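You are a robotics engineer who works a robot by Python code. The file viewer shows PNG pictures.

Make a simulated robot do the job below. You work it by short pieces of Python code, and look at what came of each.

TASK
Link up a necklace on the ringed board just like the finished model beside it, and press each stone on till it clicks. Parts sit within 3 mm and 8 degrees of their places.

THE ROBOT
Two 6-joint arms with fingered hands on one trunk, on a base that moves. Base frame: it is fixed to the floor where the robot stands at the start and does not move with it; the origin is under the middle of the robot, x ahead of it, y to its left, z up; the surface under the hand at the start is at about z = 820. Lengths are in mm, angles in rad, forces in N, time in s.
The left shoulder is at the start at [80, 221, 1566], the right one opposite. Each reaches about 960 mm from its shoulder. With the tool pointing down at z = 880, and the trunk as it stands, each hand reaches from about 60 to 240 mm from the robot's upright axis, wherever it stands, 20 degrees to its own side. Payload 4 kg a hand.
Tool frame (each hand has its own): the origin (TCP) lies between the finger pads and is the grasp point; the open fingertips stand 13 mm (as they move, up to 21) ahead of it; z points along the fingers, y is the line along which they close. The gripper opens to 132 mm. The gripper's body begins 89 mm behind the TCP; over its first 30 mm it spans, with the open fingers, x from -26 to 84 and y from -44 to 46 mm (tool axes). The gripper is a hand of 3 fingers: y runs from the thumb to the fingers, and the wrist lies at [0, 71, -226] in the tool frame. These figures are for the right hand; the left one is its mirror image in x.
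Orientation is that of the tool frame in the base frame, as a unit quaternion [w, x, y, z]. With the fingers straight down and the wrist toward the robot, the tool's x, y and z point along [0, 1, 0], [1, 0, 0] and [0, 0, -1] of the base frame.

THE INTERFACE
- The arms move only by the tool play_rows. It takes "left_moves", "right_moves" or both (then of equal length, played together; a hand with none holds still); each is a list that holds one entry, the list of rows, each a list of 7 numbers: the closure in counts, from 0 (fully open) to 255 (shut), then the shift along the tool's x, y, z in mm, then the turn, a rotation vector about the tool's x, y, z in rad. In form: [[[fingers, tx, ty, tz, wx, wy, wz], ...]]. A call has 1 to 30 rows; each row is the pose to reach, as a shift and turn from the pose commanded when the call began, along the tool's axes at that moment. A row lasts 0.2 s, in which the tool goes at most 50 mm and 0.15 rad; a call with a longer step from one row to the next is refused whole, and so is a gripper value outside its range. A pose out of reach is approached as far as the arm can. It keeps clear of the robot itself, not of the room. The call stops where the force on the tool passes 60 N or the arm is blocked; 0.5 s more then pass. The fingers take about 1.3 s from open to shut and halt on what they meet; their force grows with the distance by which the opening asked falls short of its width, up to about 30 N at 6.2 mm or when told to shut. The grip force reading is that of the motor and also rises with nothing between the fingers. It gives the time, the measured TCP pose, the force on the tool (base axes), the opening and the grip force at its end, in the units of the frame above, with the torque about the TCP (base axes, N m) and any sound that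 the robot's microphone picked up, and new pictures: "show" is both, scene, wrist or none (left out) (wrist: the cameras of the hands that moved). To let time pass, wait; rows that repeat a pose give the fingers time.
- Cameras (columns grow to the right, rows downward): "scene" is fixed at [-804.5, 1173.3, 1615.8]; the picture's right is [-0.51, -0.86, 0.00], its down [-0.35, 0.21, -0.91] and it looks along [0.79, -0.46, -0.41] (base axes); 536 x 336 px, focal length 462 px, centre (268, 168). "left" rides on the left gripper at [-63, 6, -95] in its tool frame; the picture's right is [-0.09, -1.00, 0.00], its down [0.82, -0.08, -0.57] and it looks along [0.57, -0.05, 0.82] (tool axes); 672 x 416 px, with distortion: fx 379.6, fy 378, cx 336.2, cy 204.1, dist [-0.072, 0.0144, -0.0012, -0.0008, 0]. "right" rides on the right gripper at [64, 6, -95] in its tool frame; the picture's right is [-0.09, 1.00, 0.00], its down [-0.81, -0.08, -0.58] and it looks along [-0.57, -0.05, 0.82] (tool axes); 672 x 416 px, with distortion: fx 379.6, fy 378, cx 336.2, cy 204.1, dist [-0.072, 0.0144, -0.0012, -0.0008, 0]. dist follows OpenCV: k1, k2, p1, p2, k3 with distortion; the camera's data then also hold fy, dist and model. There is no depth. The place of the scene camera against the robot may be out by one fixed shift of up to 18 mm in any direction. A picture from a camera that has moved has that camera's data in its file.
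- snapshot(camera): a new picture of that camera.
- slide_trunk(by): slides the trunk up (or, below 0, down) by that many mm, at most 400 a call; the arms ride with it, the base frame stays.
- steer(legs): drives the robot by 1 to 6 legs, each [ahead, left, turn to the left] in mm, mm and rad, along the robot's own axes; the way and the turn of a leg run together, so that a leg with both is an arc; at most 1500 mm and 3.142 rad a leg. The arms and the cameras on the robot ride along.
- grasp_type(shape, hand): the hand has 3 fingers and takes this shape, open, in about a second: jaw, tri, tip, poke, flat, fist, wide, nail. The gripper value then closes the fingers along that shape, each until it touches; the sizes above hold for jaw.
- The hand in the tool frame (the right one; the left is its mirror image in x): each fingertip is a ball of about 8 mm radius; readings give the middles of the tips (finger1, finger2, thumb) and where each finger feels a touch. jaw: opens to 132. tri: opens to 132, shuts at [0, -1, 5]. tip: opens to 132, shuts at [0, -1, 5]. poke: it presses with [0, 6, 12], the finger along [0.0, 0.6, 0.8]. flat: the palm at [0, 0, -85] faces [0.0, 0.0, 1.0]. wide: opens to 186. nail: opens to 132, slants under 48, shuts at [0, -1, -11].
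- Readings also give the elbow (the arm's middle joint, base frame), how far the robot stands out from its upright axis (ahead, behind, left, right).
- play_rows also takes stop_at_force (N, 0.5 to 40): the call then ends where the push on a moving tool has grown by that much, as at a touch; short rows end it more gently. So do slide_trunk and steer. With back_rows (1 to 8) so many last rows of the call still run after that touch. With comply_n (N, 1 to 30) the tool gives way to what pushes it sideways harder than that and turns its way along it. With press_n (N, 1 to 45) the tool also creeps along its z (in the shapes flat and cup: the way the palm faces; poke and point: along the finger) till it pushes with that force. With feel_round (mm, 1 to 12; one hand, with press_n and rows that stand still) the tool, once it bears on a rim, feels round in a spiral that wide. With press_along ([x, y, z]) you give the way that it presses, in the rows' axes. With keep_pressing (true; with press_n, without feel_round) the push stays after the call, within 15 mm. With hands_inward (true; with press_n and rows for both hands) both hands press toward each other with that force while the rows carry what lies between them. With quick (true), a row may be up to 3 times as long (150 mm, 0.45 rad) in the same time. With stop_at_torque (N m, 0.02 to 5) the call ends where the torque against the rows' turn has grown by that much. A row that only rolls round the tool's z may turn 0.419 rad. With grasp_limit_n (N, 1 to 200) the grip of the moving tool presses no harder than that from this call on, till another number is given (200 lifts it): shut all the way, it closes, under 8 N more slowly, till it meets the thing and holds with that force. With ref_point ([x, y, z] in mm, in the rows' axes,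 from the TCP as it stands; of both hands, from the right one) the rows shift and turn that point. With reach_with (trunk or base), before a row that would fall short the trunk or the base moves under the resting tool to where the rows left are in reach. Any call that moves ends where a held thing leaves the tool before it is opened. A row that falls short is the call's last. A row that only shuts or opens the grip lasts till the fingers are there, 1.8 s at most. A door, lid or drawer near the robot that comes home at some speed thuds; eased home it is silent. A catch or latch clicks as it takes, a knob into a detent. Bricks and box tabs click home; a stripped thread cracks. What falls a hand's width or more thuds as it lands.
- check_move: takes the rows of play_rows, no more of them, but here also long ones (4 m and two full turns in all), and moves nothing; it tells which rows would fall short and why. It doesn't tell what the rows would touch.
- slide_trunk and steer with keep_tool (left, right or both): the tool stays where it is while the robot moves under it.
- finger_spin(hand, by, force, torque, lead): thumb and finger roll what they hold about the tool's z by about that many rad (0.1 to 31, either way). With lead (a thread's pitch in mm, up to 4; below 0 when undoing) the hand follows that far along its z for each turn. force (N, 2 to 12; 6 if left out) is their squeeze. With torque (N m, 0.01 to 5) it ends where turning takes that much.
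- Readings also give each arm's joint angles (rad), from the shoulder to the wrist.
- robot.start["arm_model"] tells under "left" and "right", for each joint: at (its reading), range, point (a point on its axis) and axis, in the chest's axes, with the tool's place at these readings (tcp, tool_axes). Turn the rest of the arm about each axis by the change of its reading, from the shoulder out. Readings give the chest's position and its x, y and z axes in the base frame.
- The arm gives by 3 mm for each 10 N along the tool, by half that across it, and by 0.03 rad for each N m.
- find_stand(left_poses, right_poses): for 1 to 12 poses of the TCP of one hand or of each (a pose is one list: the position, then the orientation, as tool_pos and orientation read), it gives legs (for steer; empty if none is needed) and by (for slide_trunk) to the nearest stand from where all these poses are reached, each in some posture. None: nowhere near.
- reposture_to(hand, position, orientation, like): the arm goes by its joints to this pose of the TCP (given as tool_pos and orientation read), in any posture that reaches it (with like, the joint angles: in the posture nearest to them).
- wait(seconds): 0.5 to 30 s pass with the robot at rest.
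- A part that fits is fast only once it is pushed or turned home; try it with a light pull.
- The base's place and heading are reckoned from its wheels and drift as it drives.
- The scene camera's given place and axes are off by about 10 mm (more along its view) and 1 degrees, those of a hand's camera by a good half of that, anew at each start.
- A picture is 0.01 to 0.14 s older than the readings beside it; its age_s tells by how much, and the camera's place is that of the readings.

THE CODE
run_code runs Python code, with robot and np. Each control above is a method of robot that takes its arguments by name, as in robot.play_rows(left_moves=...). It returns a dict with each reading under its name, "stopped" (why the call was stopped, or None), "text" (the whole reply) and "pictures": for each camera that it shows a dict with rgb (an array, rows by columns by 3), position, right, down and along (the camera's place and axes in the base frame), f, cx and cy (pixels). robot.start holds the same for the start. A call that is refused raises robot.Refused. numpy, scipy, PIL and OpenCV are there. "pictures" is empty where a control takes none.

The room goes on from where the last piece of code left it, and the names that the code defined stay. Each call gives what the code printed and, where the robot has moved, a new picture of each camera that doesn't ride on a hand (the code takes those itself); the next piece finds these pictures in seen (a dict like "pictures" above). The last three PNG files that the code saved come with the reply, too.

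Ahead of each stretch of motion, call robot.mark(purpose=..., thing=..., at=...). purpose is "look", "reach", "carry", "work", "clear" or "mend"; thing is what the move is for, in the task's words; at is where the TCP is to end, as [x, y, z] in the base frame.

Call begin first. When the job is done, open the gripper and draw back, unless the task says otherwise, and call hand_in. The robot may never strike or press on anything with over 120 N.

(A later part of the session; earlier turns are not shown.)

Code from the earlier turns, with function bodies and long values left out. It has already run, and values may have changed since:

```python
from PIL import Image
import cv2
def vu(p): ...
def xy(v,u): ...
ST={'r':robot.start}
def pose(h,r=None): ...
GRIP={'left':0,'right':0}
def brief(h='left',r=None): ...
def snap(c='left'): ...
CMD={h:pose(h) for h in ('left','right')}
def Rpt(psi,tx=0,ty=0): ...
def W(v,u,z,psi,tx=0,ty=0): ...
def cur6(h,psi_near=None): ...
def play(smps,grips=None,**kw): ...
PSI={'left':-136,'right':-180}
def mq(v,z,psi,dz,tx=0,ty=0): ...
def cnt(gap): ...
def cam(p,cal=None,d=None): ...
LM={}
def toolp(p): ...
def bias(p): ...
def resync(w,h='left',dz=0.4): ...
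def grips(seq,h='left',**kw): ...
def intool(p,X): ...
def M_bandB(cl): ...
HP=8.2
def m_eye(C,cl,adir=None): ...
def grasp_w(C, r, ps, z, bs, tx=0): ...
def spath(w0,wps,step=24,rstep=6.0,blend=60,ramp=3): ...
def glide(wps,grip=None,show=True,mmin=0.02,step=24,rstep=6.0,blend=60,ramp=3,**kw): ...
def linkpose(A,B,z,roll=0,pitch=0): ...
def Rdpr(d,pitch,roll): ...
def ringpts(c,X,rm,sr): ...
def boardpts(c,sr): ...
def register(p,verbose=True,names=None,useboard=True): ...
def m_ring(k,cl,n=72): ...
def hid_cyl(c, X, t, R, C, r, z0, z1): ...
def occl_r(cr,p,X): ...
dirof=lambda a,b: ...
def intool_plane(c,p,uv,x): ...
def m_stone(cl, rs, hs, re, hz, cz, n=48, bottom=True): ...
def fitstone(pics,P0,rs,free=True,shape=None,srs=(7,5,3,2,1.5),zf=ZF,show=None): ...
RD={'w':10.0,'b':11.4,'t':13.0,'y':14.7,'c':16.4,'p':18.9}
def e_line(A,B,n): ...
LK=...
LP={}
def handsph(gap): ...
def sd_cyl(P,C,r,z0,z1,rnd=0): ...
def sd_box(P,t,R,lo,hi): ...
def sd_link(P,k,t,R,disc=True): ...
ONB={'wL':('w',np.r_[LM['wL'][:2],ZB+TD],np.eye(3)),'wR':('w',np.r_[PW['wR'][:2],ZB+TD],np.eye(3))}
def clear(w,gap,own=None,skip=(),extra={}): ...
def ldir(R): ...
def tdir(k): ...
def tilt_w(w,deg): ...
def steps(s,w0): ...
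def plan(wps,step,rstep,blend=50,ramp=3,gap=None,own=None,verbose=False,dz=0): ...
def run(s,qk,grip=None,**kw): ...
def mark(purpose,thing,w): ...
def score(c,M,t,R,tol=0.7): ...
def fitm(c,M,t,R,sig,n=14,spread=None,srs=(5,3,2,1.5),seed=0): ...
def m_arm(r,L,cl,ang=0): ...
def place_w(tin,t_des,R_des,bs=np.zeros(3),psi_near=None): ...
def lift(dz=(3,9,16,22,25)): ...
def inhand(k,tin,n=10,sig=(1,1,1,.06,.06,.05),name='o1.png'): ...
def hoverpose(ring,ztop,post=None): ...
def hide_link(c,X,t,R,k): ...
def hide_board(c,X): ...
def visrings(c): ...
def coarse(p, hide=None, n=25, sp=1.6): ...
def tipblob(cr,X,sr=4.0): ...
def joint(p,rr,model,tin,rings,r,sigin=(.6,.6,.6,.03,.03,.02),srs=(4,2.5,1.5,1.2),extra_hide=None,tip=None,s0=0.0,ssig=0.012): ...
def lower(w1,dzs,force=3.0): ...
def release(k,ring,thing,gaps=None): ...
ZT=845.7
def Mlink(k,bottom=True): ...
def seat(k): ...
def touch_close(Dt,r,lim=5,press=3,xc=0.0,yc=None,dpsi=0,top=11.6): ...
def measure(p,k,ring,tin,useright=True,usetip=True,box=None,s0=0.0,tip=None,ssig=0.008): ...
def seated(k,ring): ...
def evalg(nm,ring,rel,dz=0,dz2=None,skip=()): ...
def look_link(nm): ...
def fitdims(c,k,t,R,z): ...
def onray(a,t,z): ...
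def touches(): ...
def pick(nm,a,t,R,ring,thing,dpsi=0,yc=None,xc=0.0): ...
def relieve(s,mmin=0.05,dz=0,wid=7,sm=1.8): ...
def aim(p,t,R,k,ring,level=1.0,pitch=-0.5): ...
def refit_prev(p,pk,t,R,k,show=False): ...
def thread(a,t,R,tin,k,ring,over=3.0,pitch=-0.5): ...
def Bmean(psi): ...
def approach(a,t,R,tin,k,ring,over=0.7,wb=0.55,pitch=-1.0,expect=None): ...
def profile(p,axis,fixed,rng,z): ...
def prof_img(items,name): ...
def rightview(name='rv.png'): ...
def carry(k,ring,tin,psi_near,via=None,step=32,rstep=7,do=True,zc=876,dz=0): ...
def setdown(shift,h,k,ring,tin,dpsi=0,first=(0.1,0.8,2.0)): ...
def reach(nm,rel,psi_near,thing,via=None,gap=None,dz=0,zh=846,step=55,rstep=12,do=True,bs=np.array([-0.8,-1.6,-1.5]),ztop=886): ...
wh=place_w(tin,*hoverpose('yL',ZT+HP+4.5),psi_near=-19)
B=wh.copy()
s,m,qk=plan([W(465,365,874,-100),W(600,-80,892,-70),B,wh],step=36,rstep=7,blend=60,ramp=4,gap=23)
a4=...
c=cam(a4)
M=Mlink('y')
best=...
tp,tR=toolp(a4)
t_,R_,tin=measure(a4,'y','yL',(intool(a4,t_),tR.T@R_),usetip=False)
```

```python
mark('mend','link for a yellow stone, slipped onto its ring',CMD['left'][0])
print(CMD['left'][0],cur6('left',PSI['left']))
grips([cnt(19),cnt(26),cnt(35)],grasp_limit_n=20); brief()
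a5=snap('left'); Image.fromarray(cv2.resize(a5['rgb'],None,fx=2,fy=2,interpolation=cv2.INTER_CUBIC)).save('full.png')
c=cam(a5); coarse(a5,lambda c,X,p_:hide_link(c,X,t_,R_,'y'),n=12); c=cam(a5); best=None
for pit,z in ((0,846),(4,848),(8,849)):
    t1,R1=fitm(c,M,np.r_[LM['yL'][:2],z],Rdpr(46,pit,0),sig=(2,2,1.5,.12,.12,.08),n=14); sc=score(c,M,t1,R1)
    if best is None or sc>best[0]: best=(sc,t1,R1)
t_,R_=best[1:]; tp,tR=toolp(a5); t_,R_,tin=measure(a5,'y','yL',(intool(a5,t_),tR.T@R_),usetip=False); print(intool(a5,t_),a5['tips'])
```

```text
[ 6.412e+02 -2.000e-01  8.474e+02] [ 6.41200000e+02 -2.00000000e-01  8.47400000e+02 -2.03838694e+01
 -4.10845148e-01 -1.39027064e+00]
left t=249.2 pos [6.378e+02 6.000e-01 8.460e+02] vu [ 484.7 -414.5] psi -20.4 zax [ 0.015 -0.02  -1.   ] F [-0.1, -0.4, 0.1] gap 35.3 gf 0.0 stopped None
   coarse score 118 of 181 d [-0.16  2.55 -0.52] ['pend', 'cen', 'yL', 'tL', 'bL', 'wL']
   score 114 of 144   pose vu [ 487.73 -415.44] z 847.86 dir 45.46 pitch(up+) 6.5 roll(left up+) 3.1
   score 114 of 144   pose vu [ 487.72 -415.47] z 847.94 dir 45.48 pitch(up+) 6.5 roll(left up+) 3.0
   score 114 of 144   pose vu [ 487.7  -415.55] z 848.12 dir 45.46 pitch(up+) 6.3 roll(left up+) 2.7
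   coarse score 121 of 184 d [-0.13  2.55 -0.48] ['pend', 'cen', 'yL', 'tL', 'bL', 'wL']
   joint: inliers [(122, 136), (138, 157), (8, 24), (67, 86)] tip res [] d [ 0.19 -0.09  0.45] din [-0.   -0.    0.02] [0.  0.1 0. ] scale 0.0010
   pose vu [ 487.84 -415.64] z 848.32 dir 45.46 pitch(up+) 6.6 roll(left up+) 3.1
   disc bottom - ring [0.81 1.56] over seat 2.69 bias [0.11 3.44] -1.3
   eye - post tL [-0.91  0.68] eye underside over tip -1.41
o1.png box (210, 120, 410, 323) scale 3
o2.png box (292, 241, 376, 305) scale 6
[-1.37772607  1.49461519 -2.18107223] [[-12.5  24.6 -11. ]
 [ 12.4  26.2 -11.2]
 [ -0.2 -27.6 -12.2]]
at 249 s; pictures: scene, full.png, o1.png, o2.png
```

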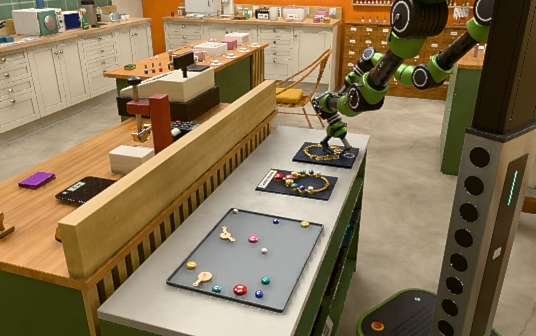

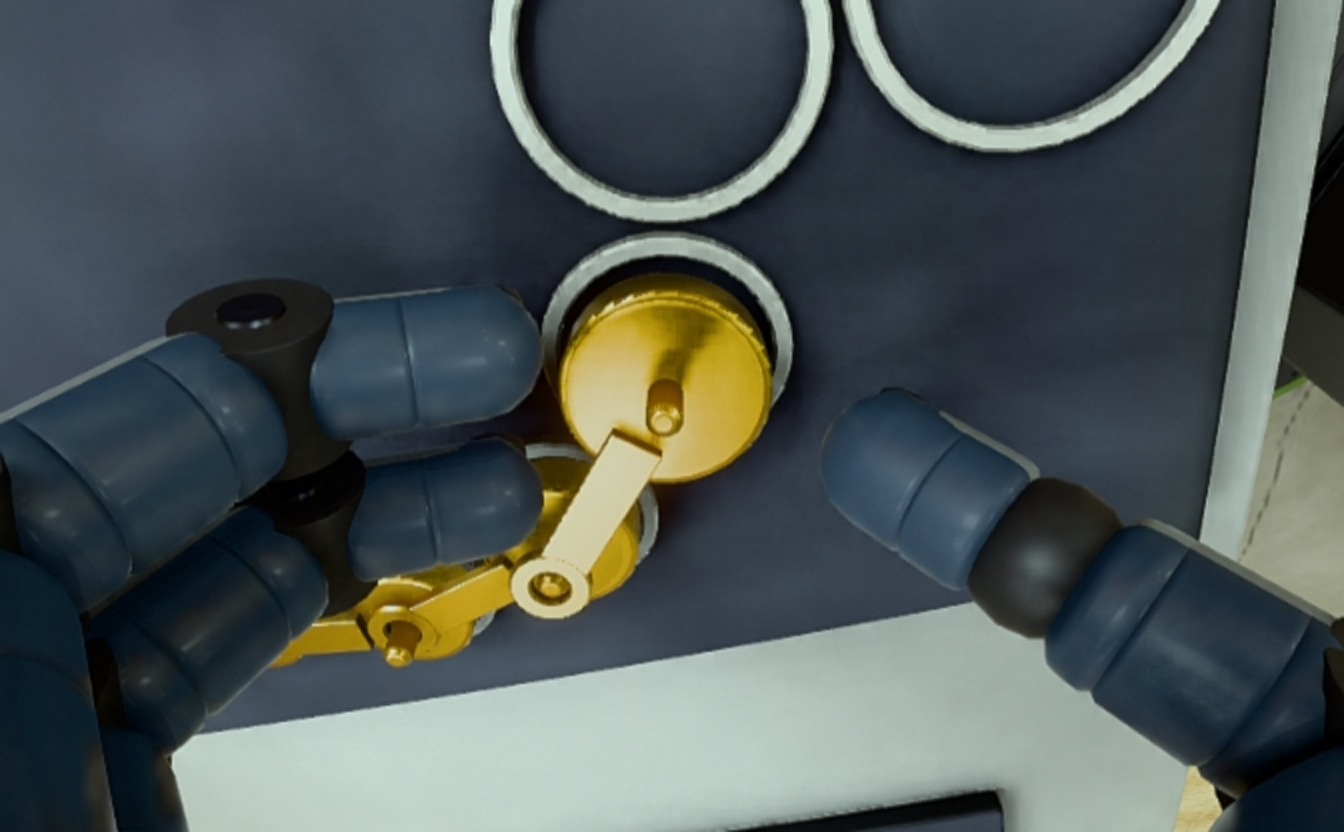

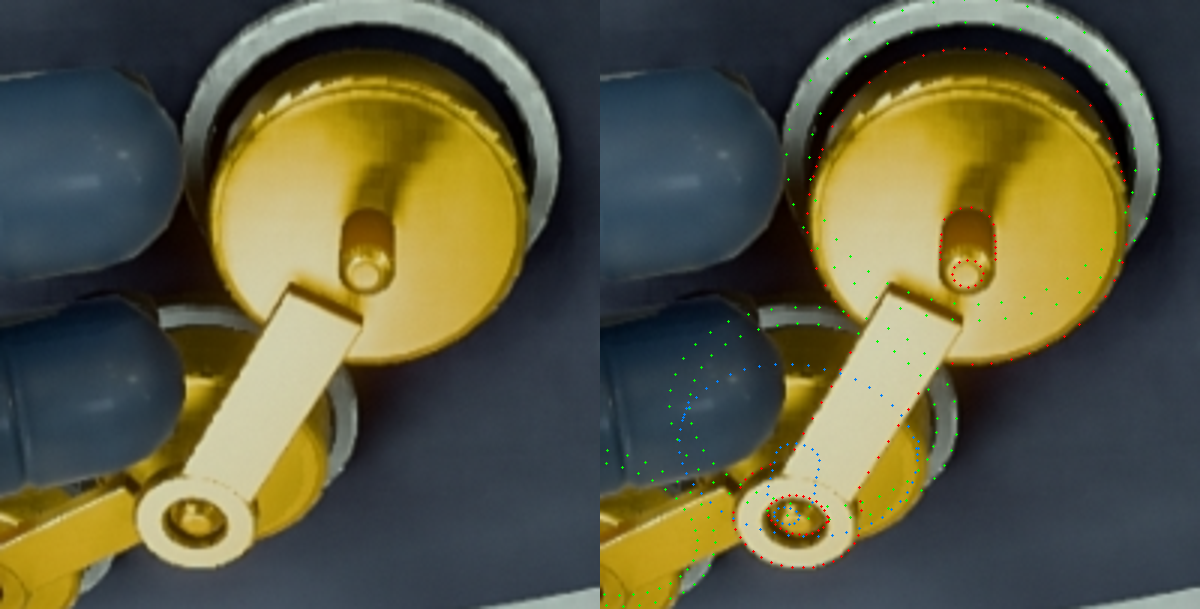

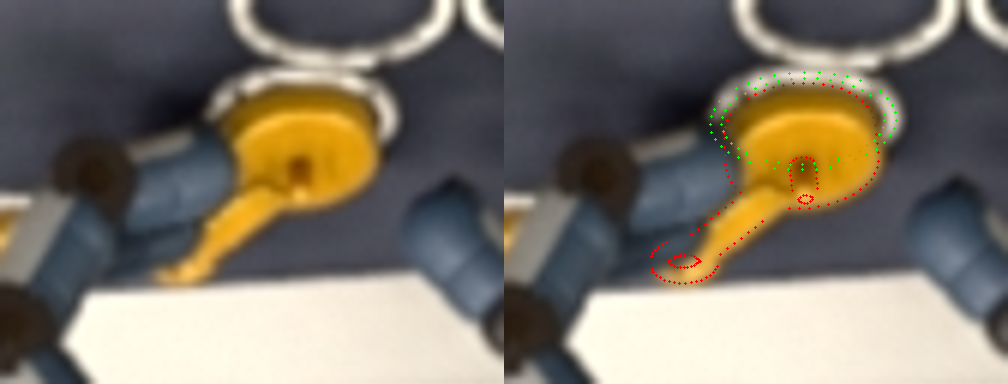

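```python
ps=-24.0; bs=0.5*(bias(a5)[0]+Bmean(ps))
w1=np.r_[np.r_[LM['yL'][:2]+xy(-0.1,-0.2),837.0]-Rpt(ps)@[-0.6,0.7,0]-bs,ps,0,0]; w0=cur6('left',PSI['left'])
wt=w1.copy(); wt[:3]+=bs; print(w0.round(1),w1.round(1),clear(wt,35.3,extra={'yL':('y',t_,R_)},own='yL'),mq(vu(w1),w1[2],ps,0))
s=np.array([w0+(w1-w0)*f for f in (0.5,0.9,1,1,1)]); s[:,2]=w0[2]+(w1[2]-w0[2])*np.array([0.15,0.45,0.75,0.92,1])
zb=pose('left')[0][2]-CMD['left'][0][2]; play({'left':s},stop_at_force=2.5); PSI['left']=ps; resync(w1,dz=-zb+0.5); brief()
grips([255]*4,grasp_limit_n=5); brief(); print(ST['r']['left_fingertips'])
a6=snap('left'); coarse(a6,lambda c,X,p_:hide_link(c,X,t_,R_,'y'),n=12); c=cam(a6); best=None
for pit,z in ((0,846),(4,848),(8,849)):
    t1,R1=fitm(c,M,np.r_[LM['yL'][:2],z],Rdpr(46,pit,0),sig=(2,2,1.5,.12,.12,.08),n=12); sc=score(c,M,t1,R1)
    if best is None or sc>best[0]: best=(sc,t1,R1)
t_,R_=best[1:]; tp,tR=toolp(a6); t_,R_,tin=measure(a6,'y','yL',(intool(a6,t_),tR.T@R_),usetip=False); print(intool(a6,t_))
```

```text
[ 6.412e+02 -2.000e-01  8.474e+02 -2.040e+01 -4.000e-01 -1.400e+00] [ 6.409e+02 -4.000e-01  8.380e+02 -2.400e+01  0.000e+00  0.000e+00] [('BtL', 2.7), ('ByL', 5.4), ('BbL', 25.8)] (np.float64(0.11889975197530078), np.float64(0.49388606475742947))
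left t=250.6 pos [638.1   1.4 838.2] vu [ 485.5 -414.1] psi -23.8 zax [ 0.    -0.003 -1.   ] F [0.7, -0.4, 0.4] gap 35.4 gf 0.1 stopped None
left t=252.2 pos [638.5   1.4 838.5] vu [ 485.8 -414.4] psi -23.8 zax [ 0.    -0.003 -1.   ] F [1.7, 0.9, 0.6] gap 22.0 gf 4.8 stopped None
   >> left_touch: [[-6.7, 13.4, -4.4], [7.1, 13.6, -4.3], [-0.7, -13.6, -10.2]]
[[-12.8, 17.8, -10.0], [12.2, 18.8, -10.3], [-0.1, -20.0, -13.3]]
   coarse score 100 of 143 d [ 0.18  1.41 -0.06] ['pend', 'cen', 'yL', 'tL', 'bL', 'wL']
   score 82 of 146   pose vu [ 486.23 -415.88] z 848.18 dir 45.19 pitch(up+) 4.4 roll(left up+) 7.4
   score 84 of 146   pose vu [ 486.18 -416.11] z 848.66 dir 45.12 pitch(up+) 4.0 roll(left up+) 6.0
   score 82 of 146   pose vu [ 486.2  -416.03] z 848.45 dir 45.27 pitch(up+) 4.2 roll(left up+) 7.2
   coarse score 96 of 143 d [ 0.15  1.42 -0.06] ['pend', 'cen', 'yL', 'tL', 'bL', 'wL']
   joint: inliers [(88, 107), (102, 129), (11, 26), (96, 98)] tip res [] d [ 0.06 -0.03  0.17] din [ 0.03 -0.01  0.05] [ 0.5  0.2 -0.1] scale 0.0025
   pose vu [ 486.23 -415.99] z 848.60 dir 45.16 pitch(up+) 4.0 roll(left up+) 6.5
   disc bottom - ring [-1.42  1.3 ] over seat 2.98 bias [-0.17  2.71] 0.16
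   eye - post tL [-2.24  0.34] eye underside over tip -2.73
o1.png box (211, 134, 418, 342) scale 3
o2.png box (293, 240, 377, 304) scale 6
[ -1.39285687   0.56189631 -10.4398356 ]
at 252 s; pictures: scene, o1.png, o2.png
```

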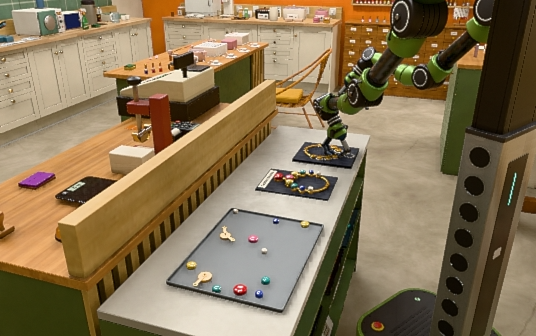

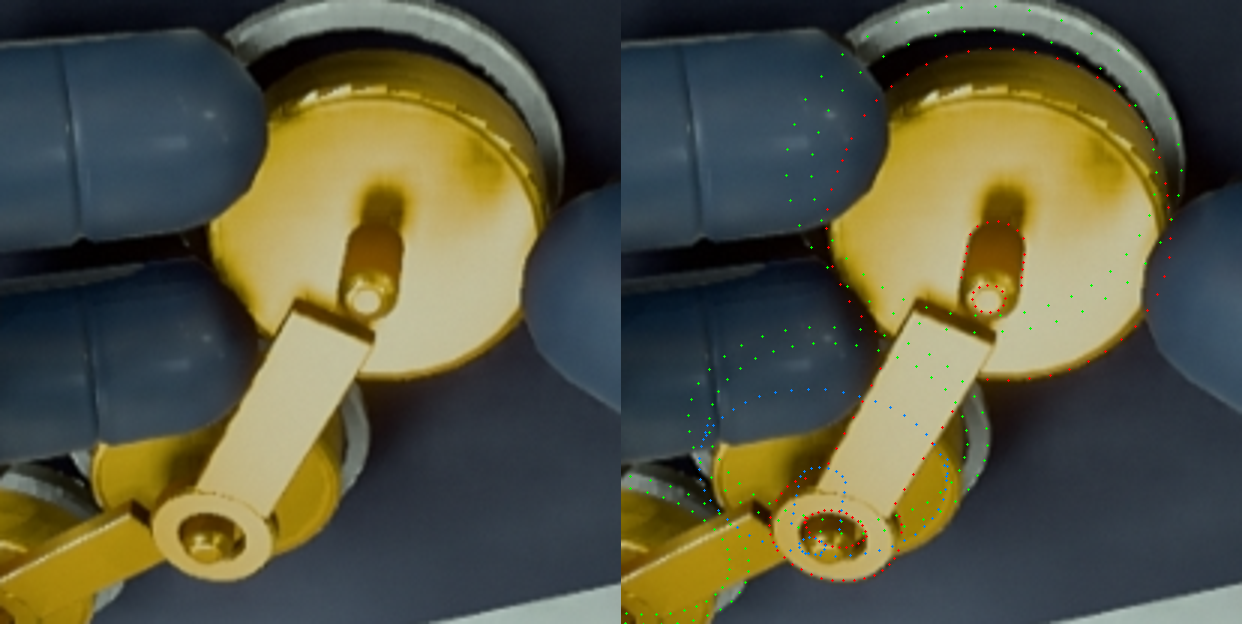

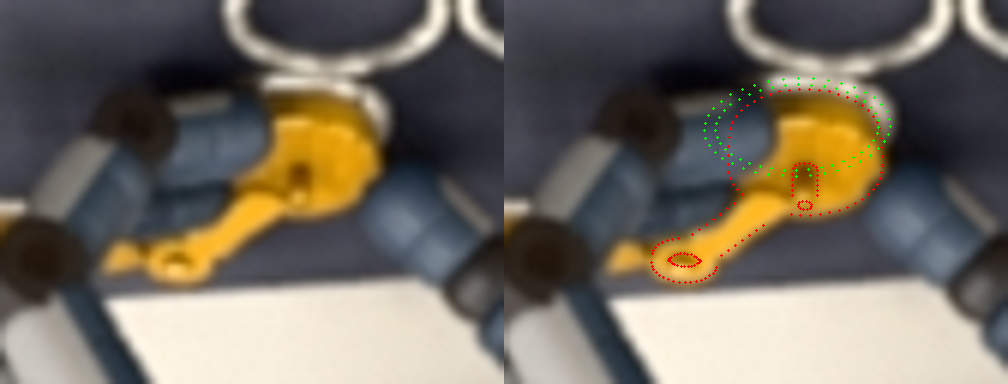

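```python
ONB['tL']=('t',np.r_[LM['tL'][:2]+xy(-0.2,-0.1),ZT],ONB['tL'][2])
w1,h=aim(a6,t_,R_,'y','yL',level=0.7,pitch=-0.5); w1[:2]+=xy(0.0,0.2); w0=cur6('left',PSI['left']); print(vu(w1-w0).round(2),w1.round(1),h,mq(vu(w1),w1[2],w1[3],0,w1[4],w1[5]))
s=np.array([w0+(w1-w0)*f for f in (0.5,1,1,1,1)]); s[:,2]-=[0,0,0.8,1.6,2.2]
zb=pose('left')[0][2]-CMD['left'][0][2]; play({'left':s},stop_at_force=3.0); PSI['left']=w1[3]; resync(w1,dz=-zb+0.3); brief()
a6,tin=inhand('y',tin,name=None,sig=(1,1,1,.08,.08,.05),n=14); t_,R_,tin=measure(a6,'y','yL',tin,usetip=False)
```

```text
[ 1.47 -1.27] [ 6.428e+02 -4.000e-01  8.380e+02 -2.400e+01 -3.100e+00 -4.600e+00] 2.97614866469587 (np.float64(0.10595604932249736), np.float64(0.4650455034868588))
left t=253.2 pos [6.397e+02 8.000e-01 8.372e+02] vu [ 486.3 -415.6] psi -23.9 zax [ 0.023 -0.02  -1.   ] F [0.9, 1.5, 0.4] gap 21.5 gf 4.7 stopped stopped in row 2 (left hand): the force on the tool changed by as much as was asked; the commanded pose now lies on the row's line, as far along as the tool got
   >> left_touch: [[-6.5, 13.0, -4.1], [6.9, 13.6, -5.0], [-2.2, -13.7, -9.7]]
   score 85 of 146   pose vu [ 485.25 -415.98] z 848.46 dir 45.22 pitch(up+) 4.2 roll(left up+) 6.5
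   in tool [ -1.66   0.38 -10.55] turn vs before [ 0.8  1.4 -0. ]
   coarse score 105 of 142 d [-0.71  2.08  0.24] ['pend', 'cen', 'yL', 'tL', 'bL', 'wL']
   joint: inliers [(88, 108), (110, 135), (6, 22), (90, 101)] tip res [] d [ 0.01 -0.02  0.15] din [-0.   -0.02  0.02] [0.  0.1 0. ] scale -0.0021
   pose vu [ 486.77 -415.5 ] z 848.33 dir 45.23 pitch(up+) 4.3 roll(left up+) 6.6
   disc bottom - ring [-0.86  1.81] over seat 2.71 bias [-0.72  4.47] 0.59
   eye - post tL [-0.81  0.38] eye underside over tip -2.86
o1.png box (215, 134, 419, 343) scale 3
o2.png box (293, 241, 377, 305) scale 6
at 253 s; pictures: scene, o1.png, o2.png
```

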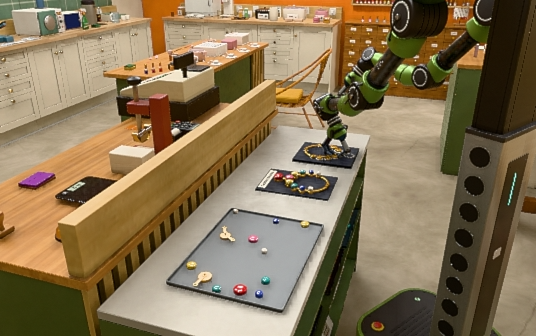

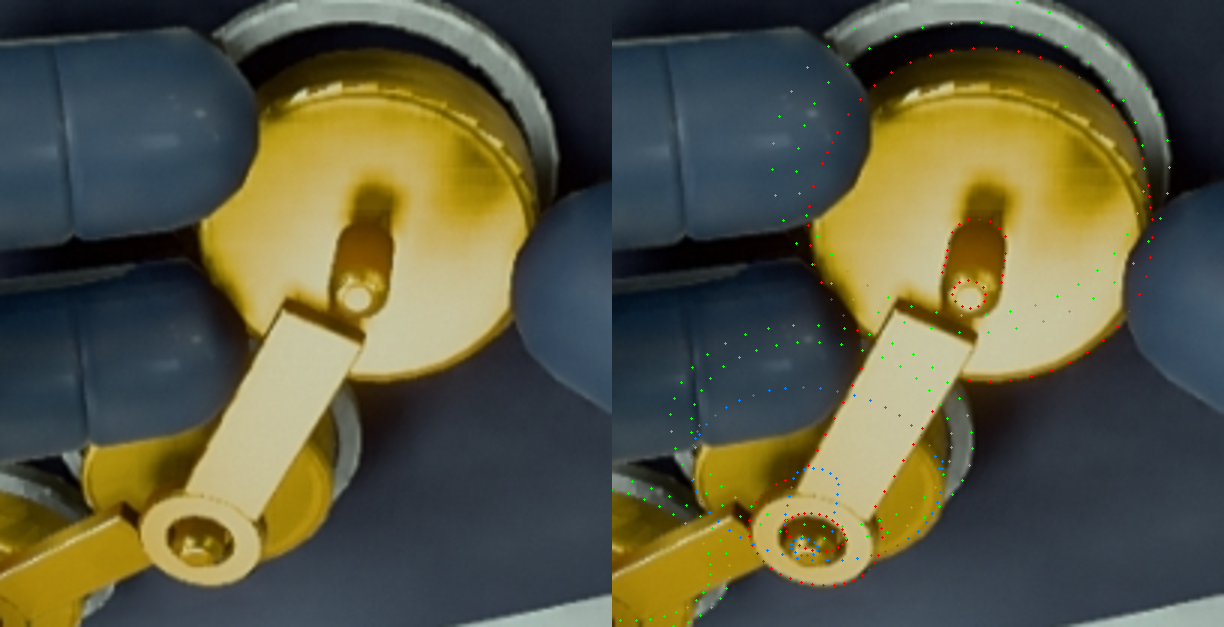

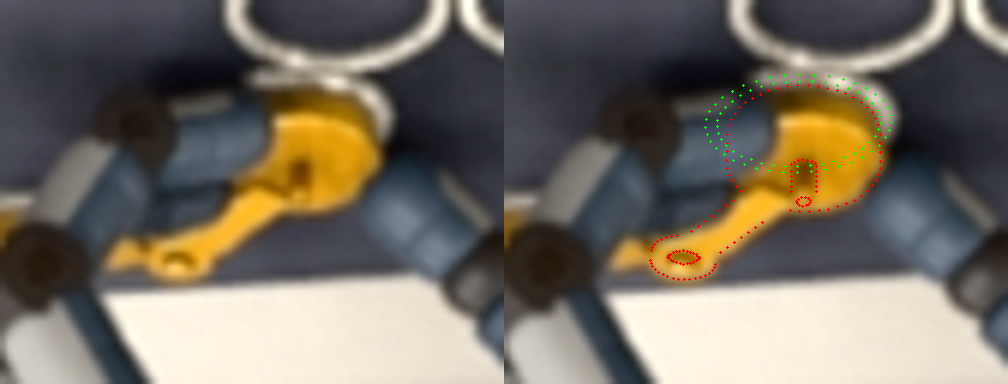

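```python
p_,R__=pose('left'); CMD['left']=(toolp(a6)[0]-np.r_[xy(0,2.6),0],R__)
w0=cur6('left',PSI['left']); w1=w0.copy(); w1[:2]+=xy(1.45,-1.15); w1[3]+=1.4
s=np.array([w0+(w1-w0)*f for f in (0.4,0.8,1)]); s[:,2]-=[0,0.1,0.3]
play({'left':s},stop_at_force=7.0); PSI['left']=w1[3]; brief()
a6,tin=inhand('y',tin,name=None,sig=(1,1,1,.08,.08,.05),n=14); t_,R_,tin=measure(a6,'y','yL',tin,usetip=False)
```

```text
left t=254.1 pos [6.424e+02 2.000e-01 8.367e+02] vu [ 488.  -417.8] psi -22.7 zax [ 0.037 -0.027 -0.999] F [-1.5, -0.6, 2.4] gap 21.4 gf 4.8 stopped None
   >> left_touch: [[-6.9, 13.5, -3.5], [6.9, 12.9, -4.8], [-0.5, -13.5, -10.5]]
   score 86 of 146   pose vu [ 486.57 -417.81] z 847.30 dir 46.66 pitch(up+) 3.5 roll(left up+) 5.4
   in tool [ -1.75   0.05 -10.71] turn vs before [-0.2 -0.4 -0.3]
   coarse score 114 of 150 d [-0.64  1.68  0.57] ['pend', 'cen', 'yL', 'tL', 'bL', 'wL']
   joint: inliers [(95, 110), (123, 143), (13, 26), (87, 103)] tip res [] d [ 0.03 -0.04  0.23] din [-0.03  0.01 -0.06] [-0.3 -0.1  0. ] scale -0.0043
   pose vu [ 487.48 -416.75] z 848.47 dir 46.65 pitch(up+) 3.6 roll(left up+) 5.1
   disc bottom - ring [-0.09  0.33] over seat 2.82 bias [-0.35  2.44] 0.02
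   eye - post tL [-0.79 -0.28] eye underside over tip -3.17
o1.png box (218, 134, 421, 343) scale 3
o2.png box (293, 240, 377, 304) scale 6
at 254 s; pictures: scene, o1.png, o2.png
```

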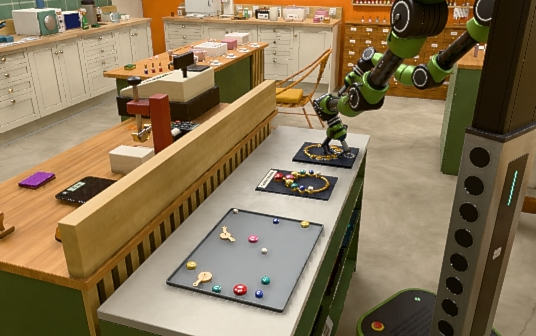

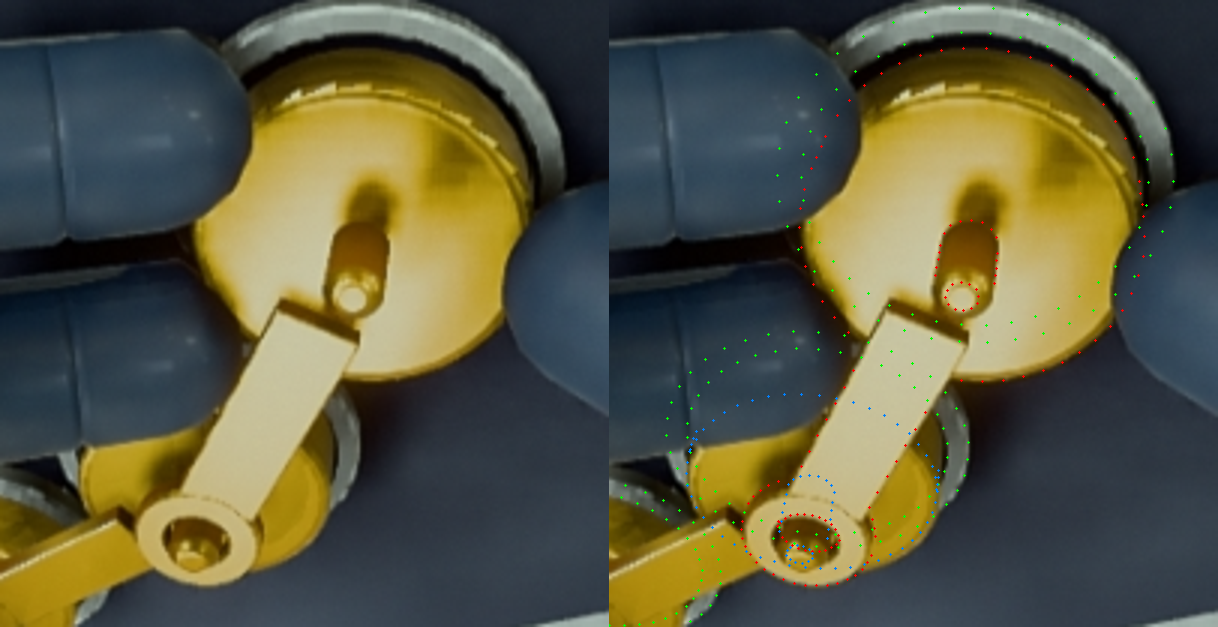

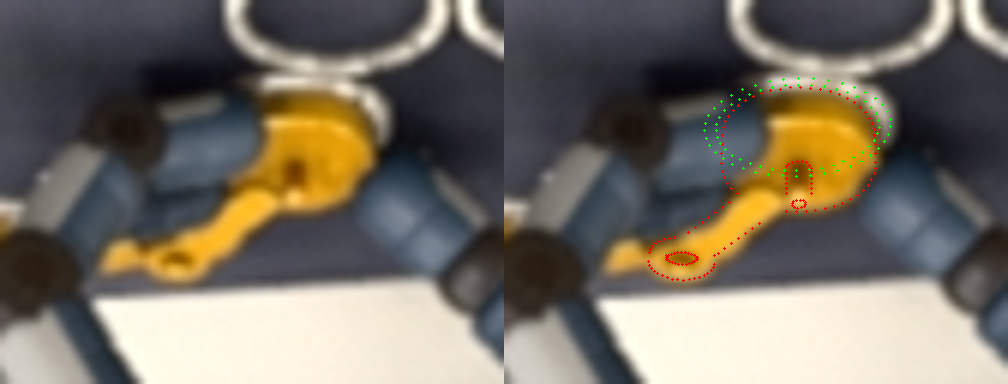

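```python
a7=release('y','yL','link for a yellow stone')
```

```text
left t=255.3 pos [640.7   1.5 837.2] vu [ 487.5 -415.7] psi -22.7 zax [ 0.037 -0.027 -0.999] F [0.3, 0.2, -0.2] gap 33.6 gf 0.0 stopped None
   coarse score 148 of 216 d [-0.04  0.86  0.09] ['pend', 'cen', 'yL', 'tL', 'bL', 'wL']
   score 96 of 145   pose vu [ 487.56 -415.08] z 845.05 dir 46.33 pitch(up+) 1.3 roll(left up+) 0.1
   disc - ring [0.18 1.1 ] top over seat -0.65
o1.png box (240, 139, 420, 336) scale 4
   score 87 of 144   pose vu [ 487.42 -415.2 ] z 845.70 dir 46.29 pitch(up+) 0.0 roll(left up+) -0.0
o2.png box (292, 238, 376, 302) scale 6
at 255 s; pictures: scene, o1.png, o2.png
```

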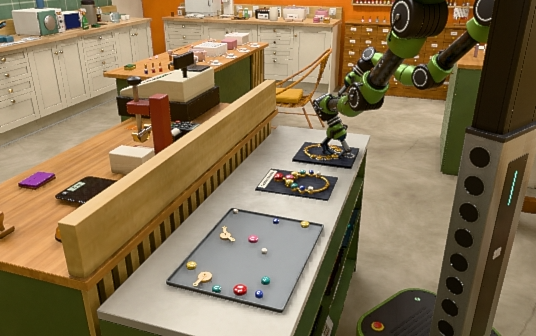

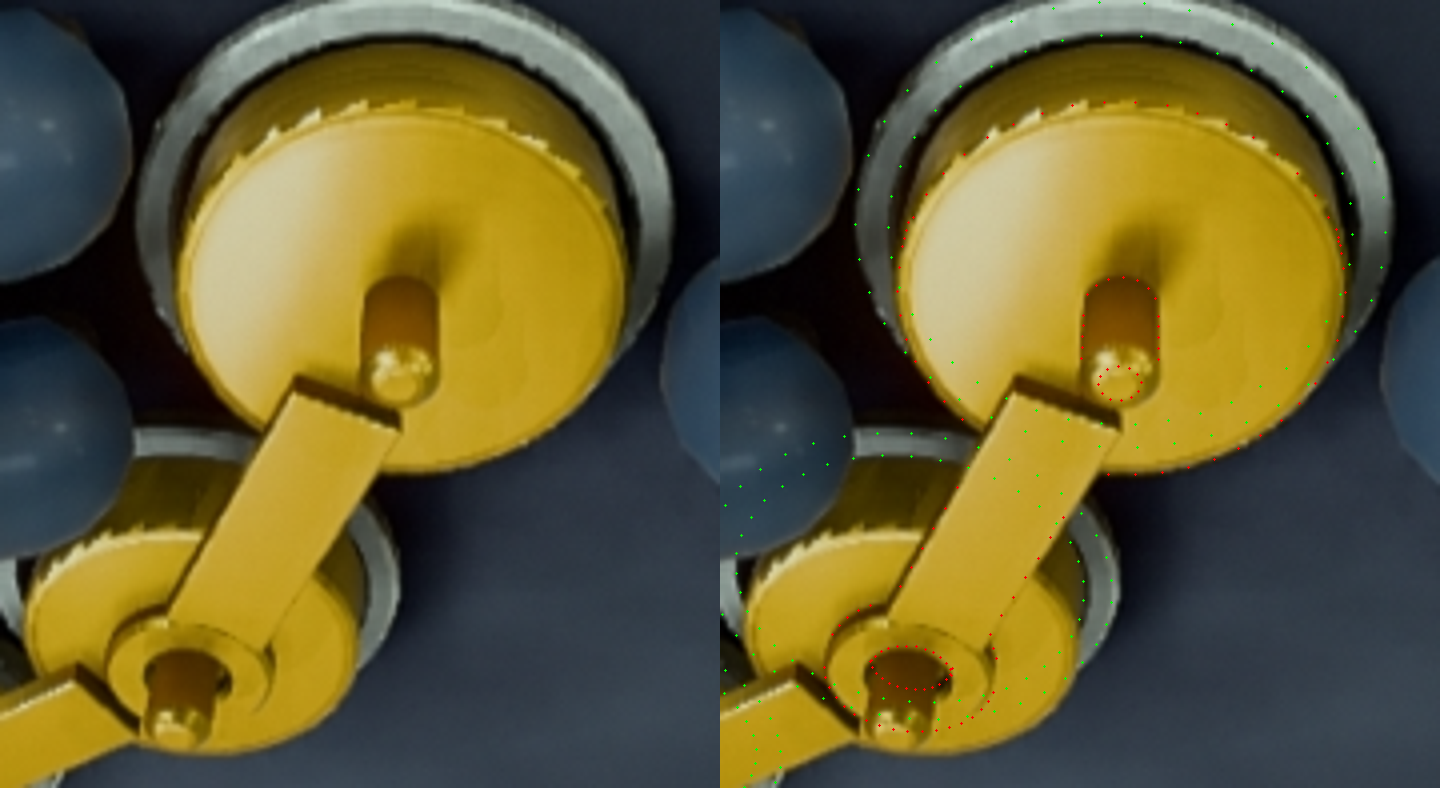

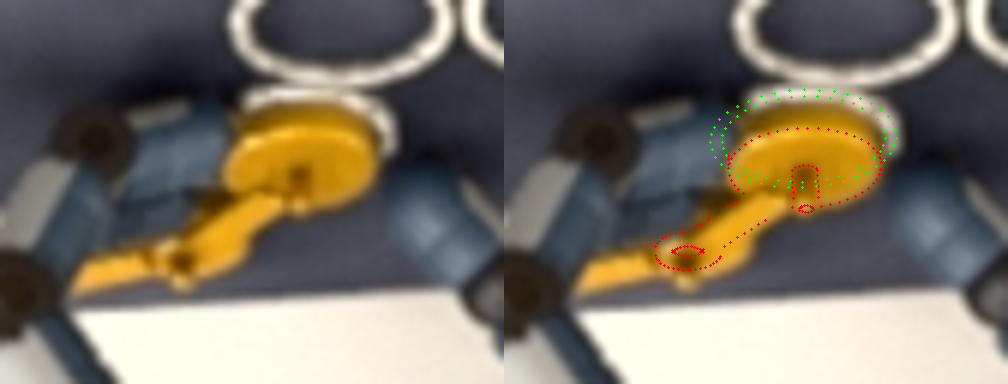

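```python
p_,R__=pose('left'); CMD['left']=(CMD['left'][0],R__)
def reach(nm,rel,psi_near,thing,via=None,gap=None,dz=0,zh=846,step=55,rstep=12,do=True,bs=np.array([-0.8,-1.6,-1.5]),ztop=890,ref=None):
    k=LK[nm][0]; t,R=LP[nm]; ps=ldir(R)+rel; ps+=360*np.round((psi_near-ps)/360); gap=gap or 2*RD[k]+7
    wg=grasp_w(t,RD[k],ps,zh,bs); w0=cur6('left',PSI['left']); up=w0.copy(); up[2]=ztop; up[4:]=0; over=wg.copy(); over[2]=ztop-4
    s,m,qk=plan(([up] if w0[2]<872 else [])+(via or [])+[over,wg],step=step,rstep=rstep,blend=35,ramp=4,gap=gap,own=nm,verbose=not do)
    if not do or m<0.03 or len(s)>30: print('NOT RUN'); return
    mark('reach',thing,np.r_[wg[:2],823]); g0=GRIP['left']; gs=np.interp(np.arange(len(s)),[3,8],[g0,cnt(gap)])
    run(s,qk,grip=gs,grasp_limit_n=20); return look_link(nm)
o=reach('c',1,-136,'centre link for the pink stone',via=[W(560,-170,892,-90)],gap=39,step=46,rstep=10,do=False)
```

```text
tilt up to 37 deg
[ 489. -418.] [840. -23.  -1.  -2.] [-0.33  0.62  0.    0.7   0.35 -1.9   0.5 ] 0.1
[ 489. -418.] [855. -23.  -8.  -6.] [-0.33  0.47  0.    1.01  0.36 -1.93  0.51] 0.07
[ 491. -411.] [884. -25. -16. -10.] [-0.32  0.33  0.    1.32  0.34 -1.95  0.47] 0.06
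[ 501. -376.] [890. -34. -25.  -9.] [-0.28  0.19  0.    1.53  0.21 -1.93  0.26] 0.08
[ 511. -340.] [891. -44. -32.  -3.] [-0.25  0.08  0.    1.66  0.06 -1.87  0.05] 0.13
[ 522. -303.] [891. -54. -35.   5.] [-0.22 -0.    0.    1.74 -0.1  -1.81 -0.13] 0.19
[ 532. -267.] [891. -64. -34.  14.] [-0.2  -0.07  0.    1.8  -0.26 -1.75 -0.3 ] 0.25
[ 543. -231.] [892. -74. -29.  22.] [-0.16 -0.13  0.    1.84 -0.41 -1.69 -0.47] 0.31
[ 553. -194.] [892. -83. -22.  28.] [-0.12 -0.17  0.    1.87 -0.55 -1.63 -0.64] 0.38
[ 565. -151.] [892. -92. -13.  31.] [-0.05 -0.2   0.    1.88 -0.67 -1.55 -0.81] 0.45
[ 577. -106.] [891. -96.  -7.  30.] [ 0.04 -0.21  0.    1.88 -0.74 -1.5  -0.97] 0.51
[588. -62.] [ 891. -100.   -1.   28.] [ 0.15 -0.21  0.    1.88 -0.79 -1.43 -1.13] 0.58
[600. -18.] [ 890. -105.    4.   24.] [ 0.27 -0.2   0.    1.87 -0.81 -1.36 -1.31] 0.65
[611.  26.] [ 890. -109.    7.   20.] [ 0.4  -0.17  0.    1.84 -0.8  -1.27 -1.51] 0.73
[622.  70.] [ 889. -113.    9.   15.] [ 0.52 -0.13  0.    1.81 -0.76 -1.19 -1.71] 0.73
[634. 114.] [ 888. -117.    9.   11.] [ 0.65 -0.08  0.    1.76 -0.69 -1.12 -1.93] 0.71
[645. 158.] [ 888. -122.    8.    7.] [ 0.76 -0.01  0.    1.7  -0.59 -1.05 -2.14] 0.67
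[657. 202.] [ 887. -126.    7.    4.] [ 0.87  0.07  0.    1.62 -0.48 -1.   -2.35] 0.63
[668. 246.] [ 887. -130.    5.    2.] [ 0.96  0.16  0.    1.52 -0.37 -0.96 -2.55] 0.45
[679. 287.] [ 885. -134.    3.    1.] [ 1.04  0.25  0.    1.39 -0.26 -0.93 -2.73] 0.27
[684. 306.] [ 865. -136.    2.    0.] [ 1.08  0.31  0.    1.26 -0.22 -0.87 -2.8 ] 0.2
[684. 306.] [ 850. -136.    1.    0.] [ 1.08  0.33  0.    1.19 -0.22 -0.84 -2.79] 0.21
[684. 306.] [ 848. -136.    0.    0.] [ 1.08  0.34  0.    1.17 -0.22 -0.84 -2.79] 0.21
  audit: n 23 min margin 0.06 at 2 max joint step 0.31
   rows 23 margin 0.06 max step 46 mm 0.214 rad
   least clearance ('BtL', 6.1) at row 0
   over the model z>= 891.0
NOT RUN
at 255 s; pictures: none, as the robot has not moved
```

```python
a,t_,R_,Dt=reach('c',1,-136,'centre link for the pink stone',via=[W(560,-170,894,-90)],gap=39,step=46,rstep=10)
rr=rightview()
```

```text
tilt up to 37 deg
   rows 23 margin 0.06 max step 46 mm 0.214 rad
   least clearance ('BtL', 6.1) at row 0
   over the model z>= 892.0
left t=261.3 pos [316.4 676.5 845.9] vu [680.4 307.9] psi -135.7 zax [-0.002  0.002 -1.   ] F [0.1, -0.8, -0.1] gap 37.3 gf 0.0 stopped None
   score 141 of 208   pose vu [683.12 304.05] z 835.76 dir -136.36 pitch(up+) 0.0 roll(left up+) 0.1
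   in tool [ 4.24 -0.2   9.65] rel 0.6 [-3.6 -2.  -2.1]
o1.png box (100, 10, 572, 400) scale 2
wL tip res px [1.48 3.97] if seated [-0.  11.3] strength 55
wR tip res px [-0.64  0.09] if seated [0.5 0.3] strength 96
bR tip res px [ 0.3  -0.48] if seated [ 0.4 -0.9] strength 78
tR tip res px [-0.34 -0.08] if seated [ 0.3 -0.8] strength 76
bL tip res px [-0.31  2.06] if seated [1. 6.] strength 53
tL tip res px [0.18 0.25] if seated [-0.3  0.6] strength 71
yR tip res px [0.06 3.44] if seated [0.3 5.2] strength 121
yL tip res px [ 0.12 -0.23] if seated [-0.1  0.5] strength 69
at 261 s; pictures: scene, o1.png, rv.png
```

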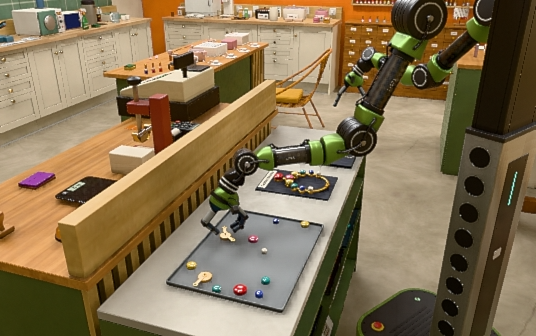

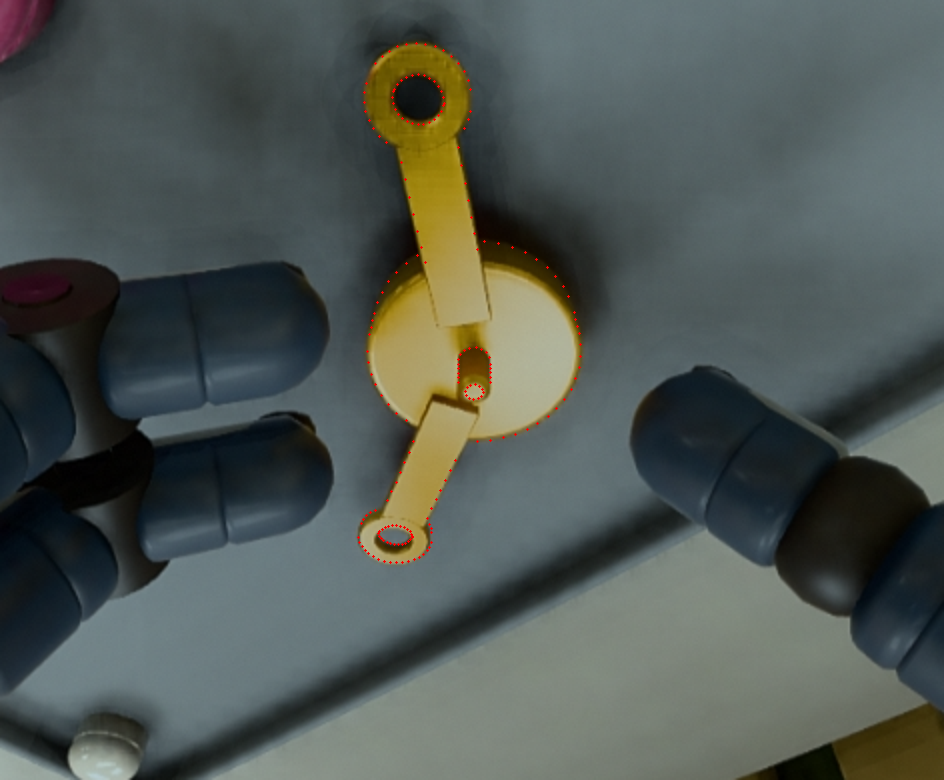

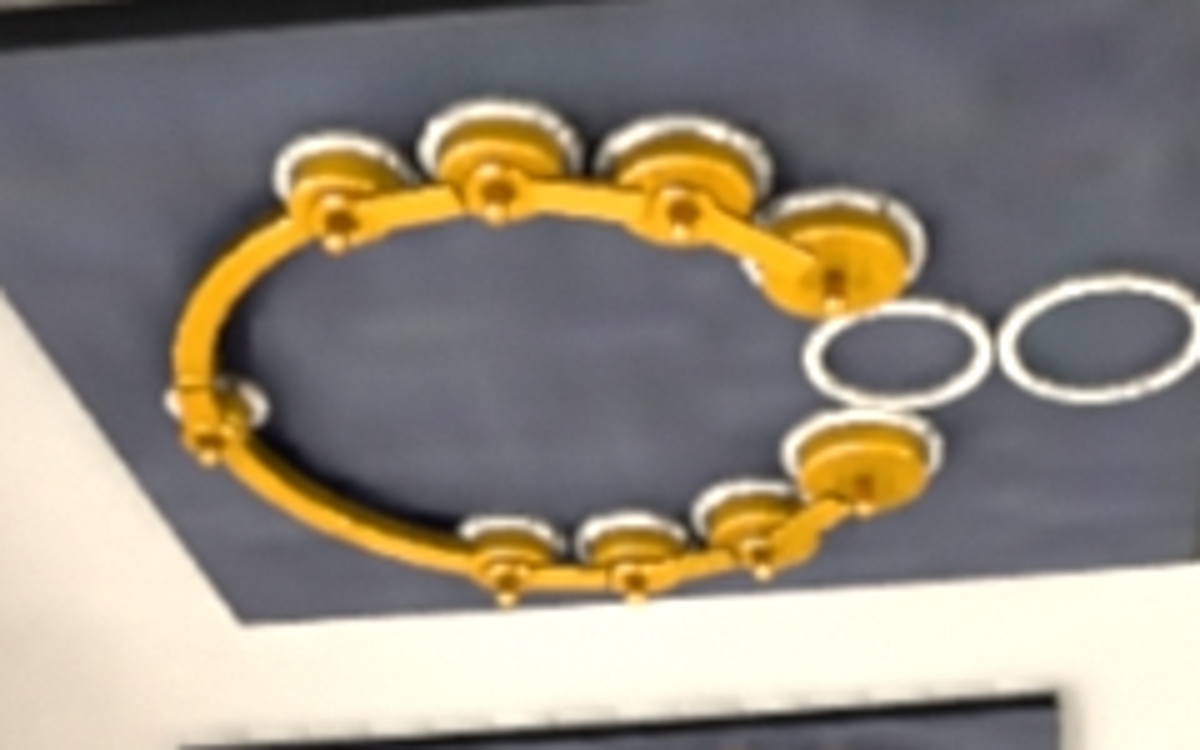

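```python
ONB['yL']=('y',np.r_[LM['yL'][:2]+xy(-0.05,0.6),ZT],ONB['yL'][2]); ONB['tL']=('t',np.r_[LM['tL'][:2]+xy(-0.2,0.3),ZT],ONB['tL'][2])
a3,tin=pick('c',a,t_,R_,'cen','centre link, both eyes onto the yellow posts',xc=-0.3)
```

```text
left t=263.8 pos [323.2 677.5 823.8] vu [686.2 304.2] psi -135.7 zax [-0.002  0.002 -1.   ] F [-0.3, 0.5, 0.5] gap 38.1 gf 0.0 stopped stopped in row 8 (left hand): the force on the tool changed by as much as was asked; the commanded pose now lies on the row's line, as far along as the tool got
   >> left_touch: [-, -, [0.1, -27.9, -1.3]]
left t=265.4 pos [321.8 677.3 822.6] vu [685. 305.] psi -135.7 zax [-0.002  0.    -1.   ] F [-0.4, 0.6, 2.3] gap 25.8 gf 4.8 stopped None
   >> left_touch: [[-7.0, 14.6, -6.3], [8.7, 15.1, -8.4], [0.6, -16.5, -8.9]]
[[-11.7, 19.7, -10.4], [11.6, 20.3, -11.9], [0.0, -23.6, -12.2]]
left t=266.8 pos [320.5 677.8 847.3] vu [684.4 306.2] psi -135.9 zax [-0.002  0.    -1.   ] F [0.2, -0.5, 0.2] gap 25.5 gf 4.6 stopped None
   >> left_touch: [[-7.4, 15.1, -7.1], [7.7, 14.8, -7.5], [1.3, -16.2, -11.0]]
   score 136 of 208   pose vu [684.46 305.71] z 858.18 dir -136.56 pitch(up+) 0.1 roll(left up+) 0.5
   in tool [ -0.21  -0.31 -11.4 ] turn vs before [-0.1  0.4  0.1]
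o1.png box (239, 0, 432, 362) scale 1
at 267 s; pictures: scene, o1.png
```

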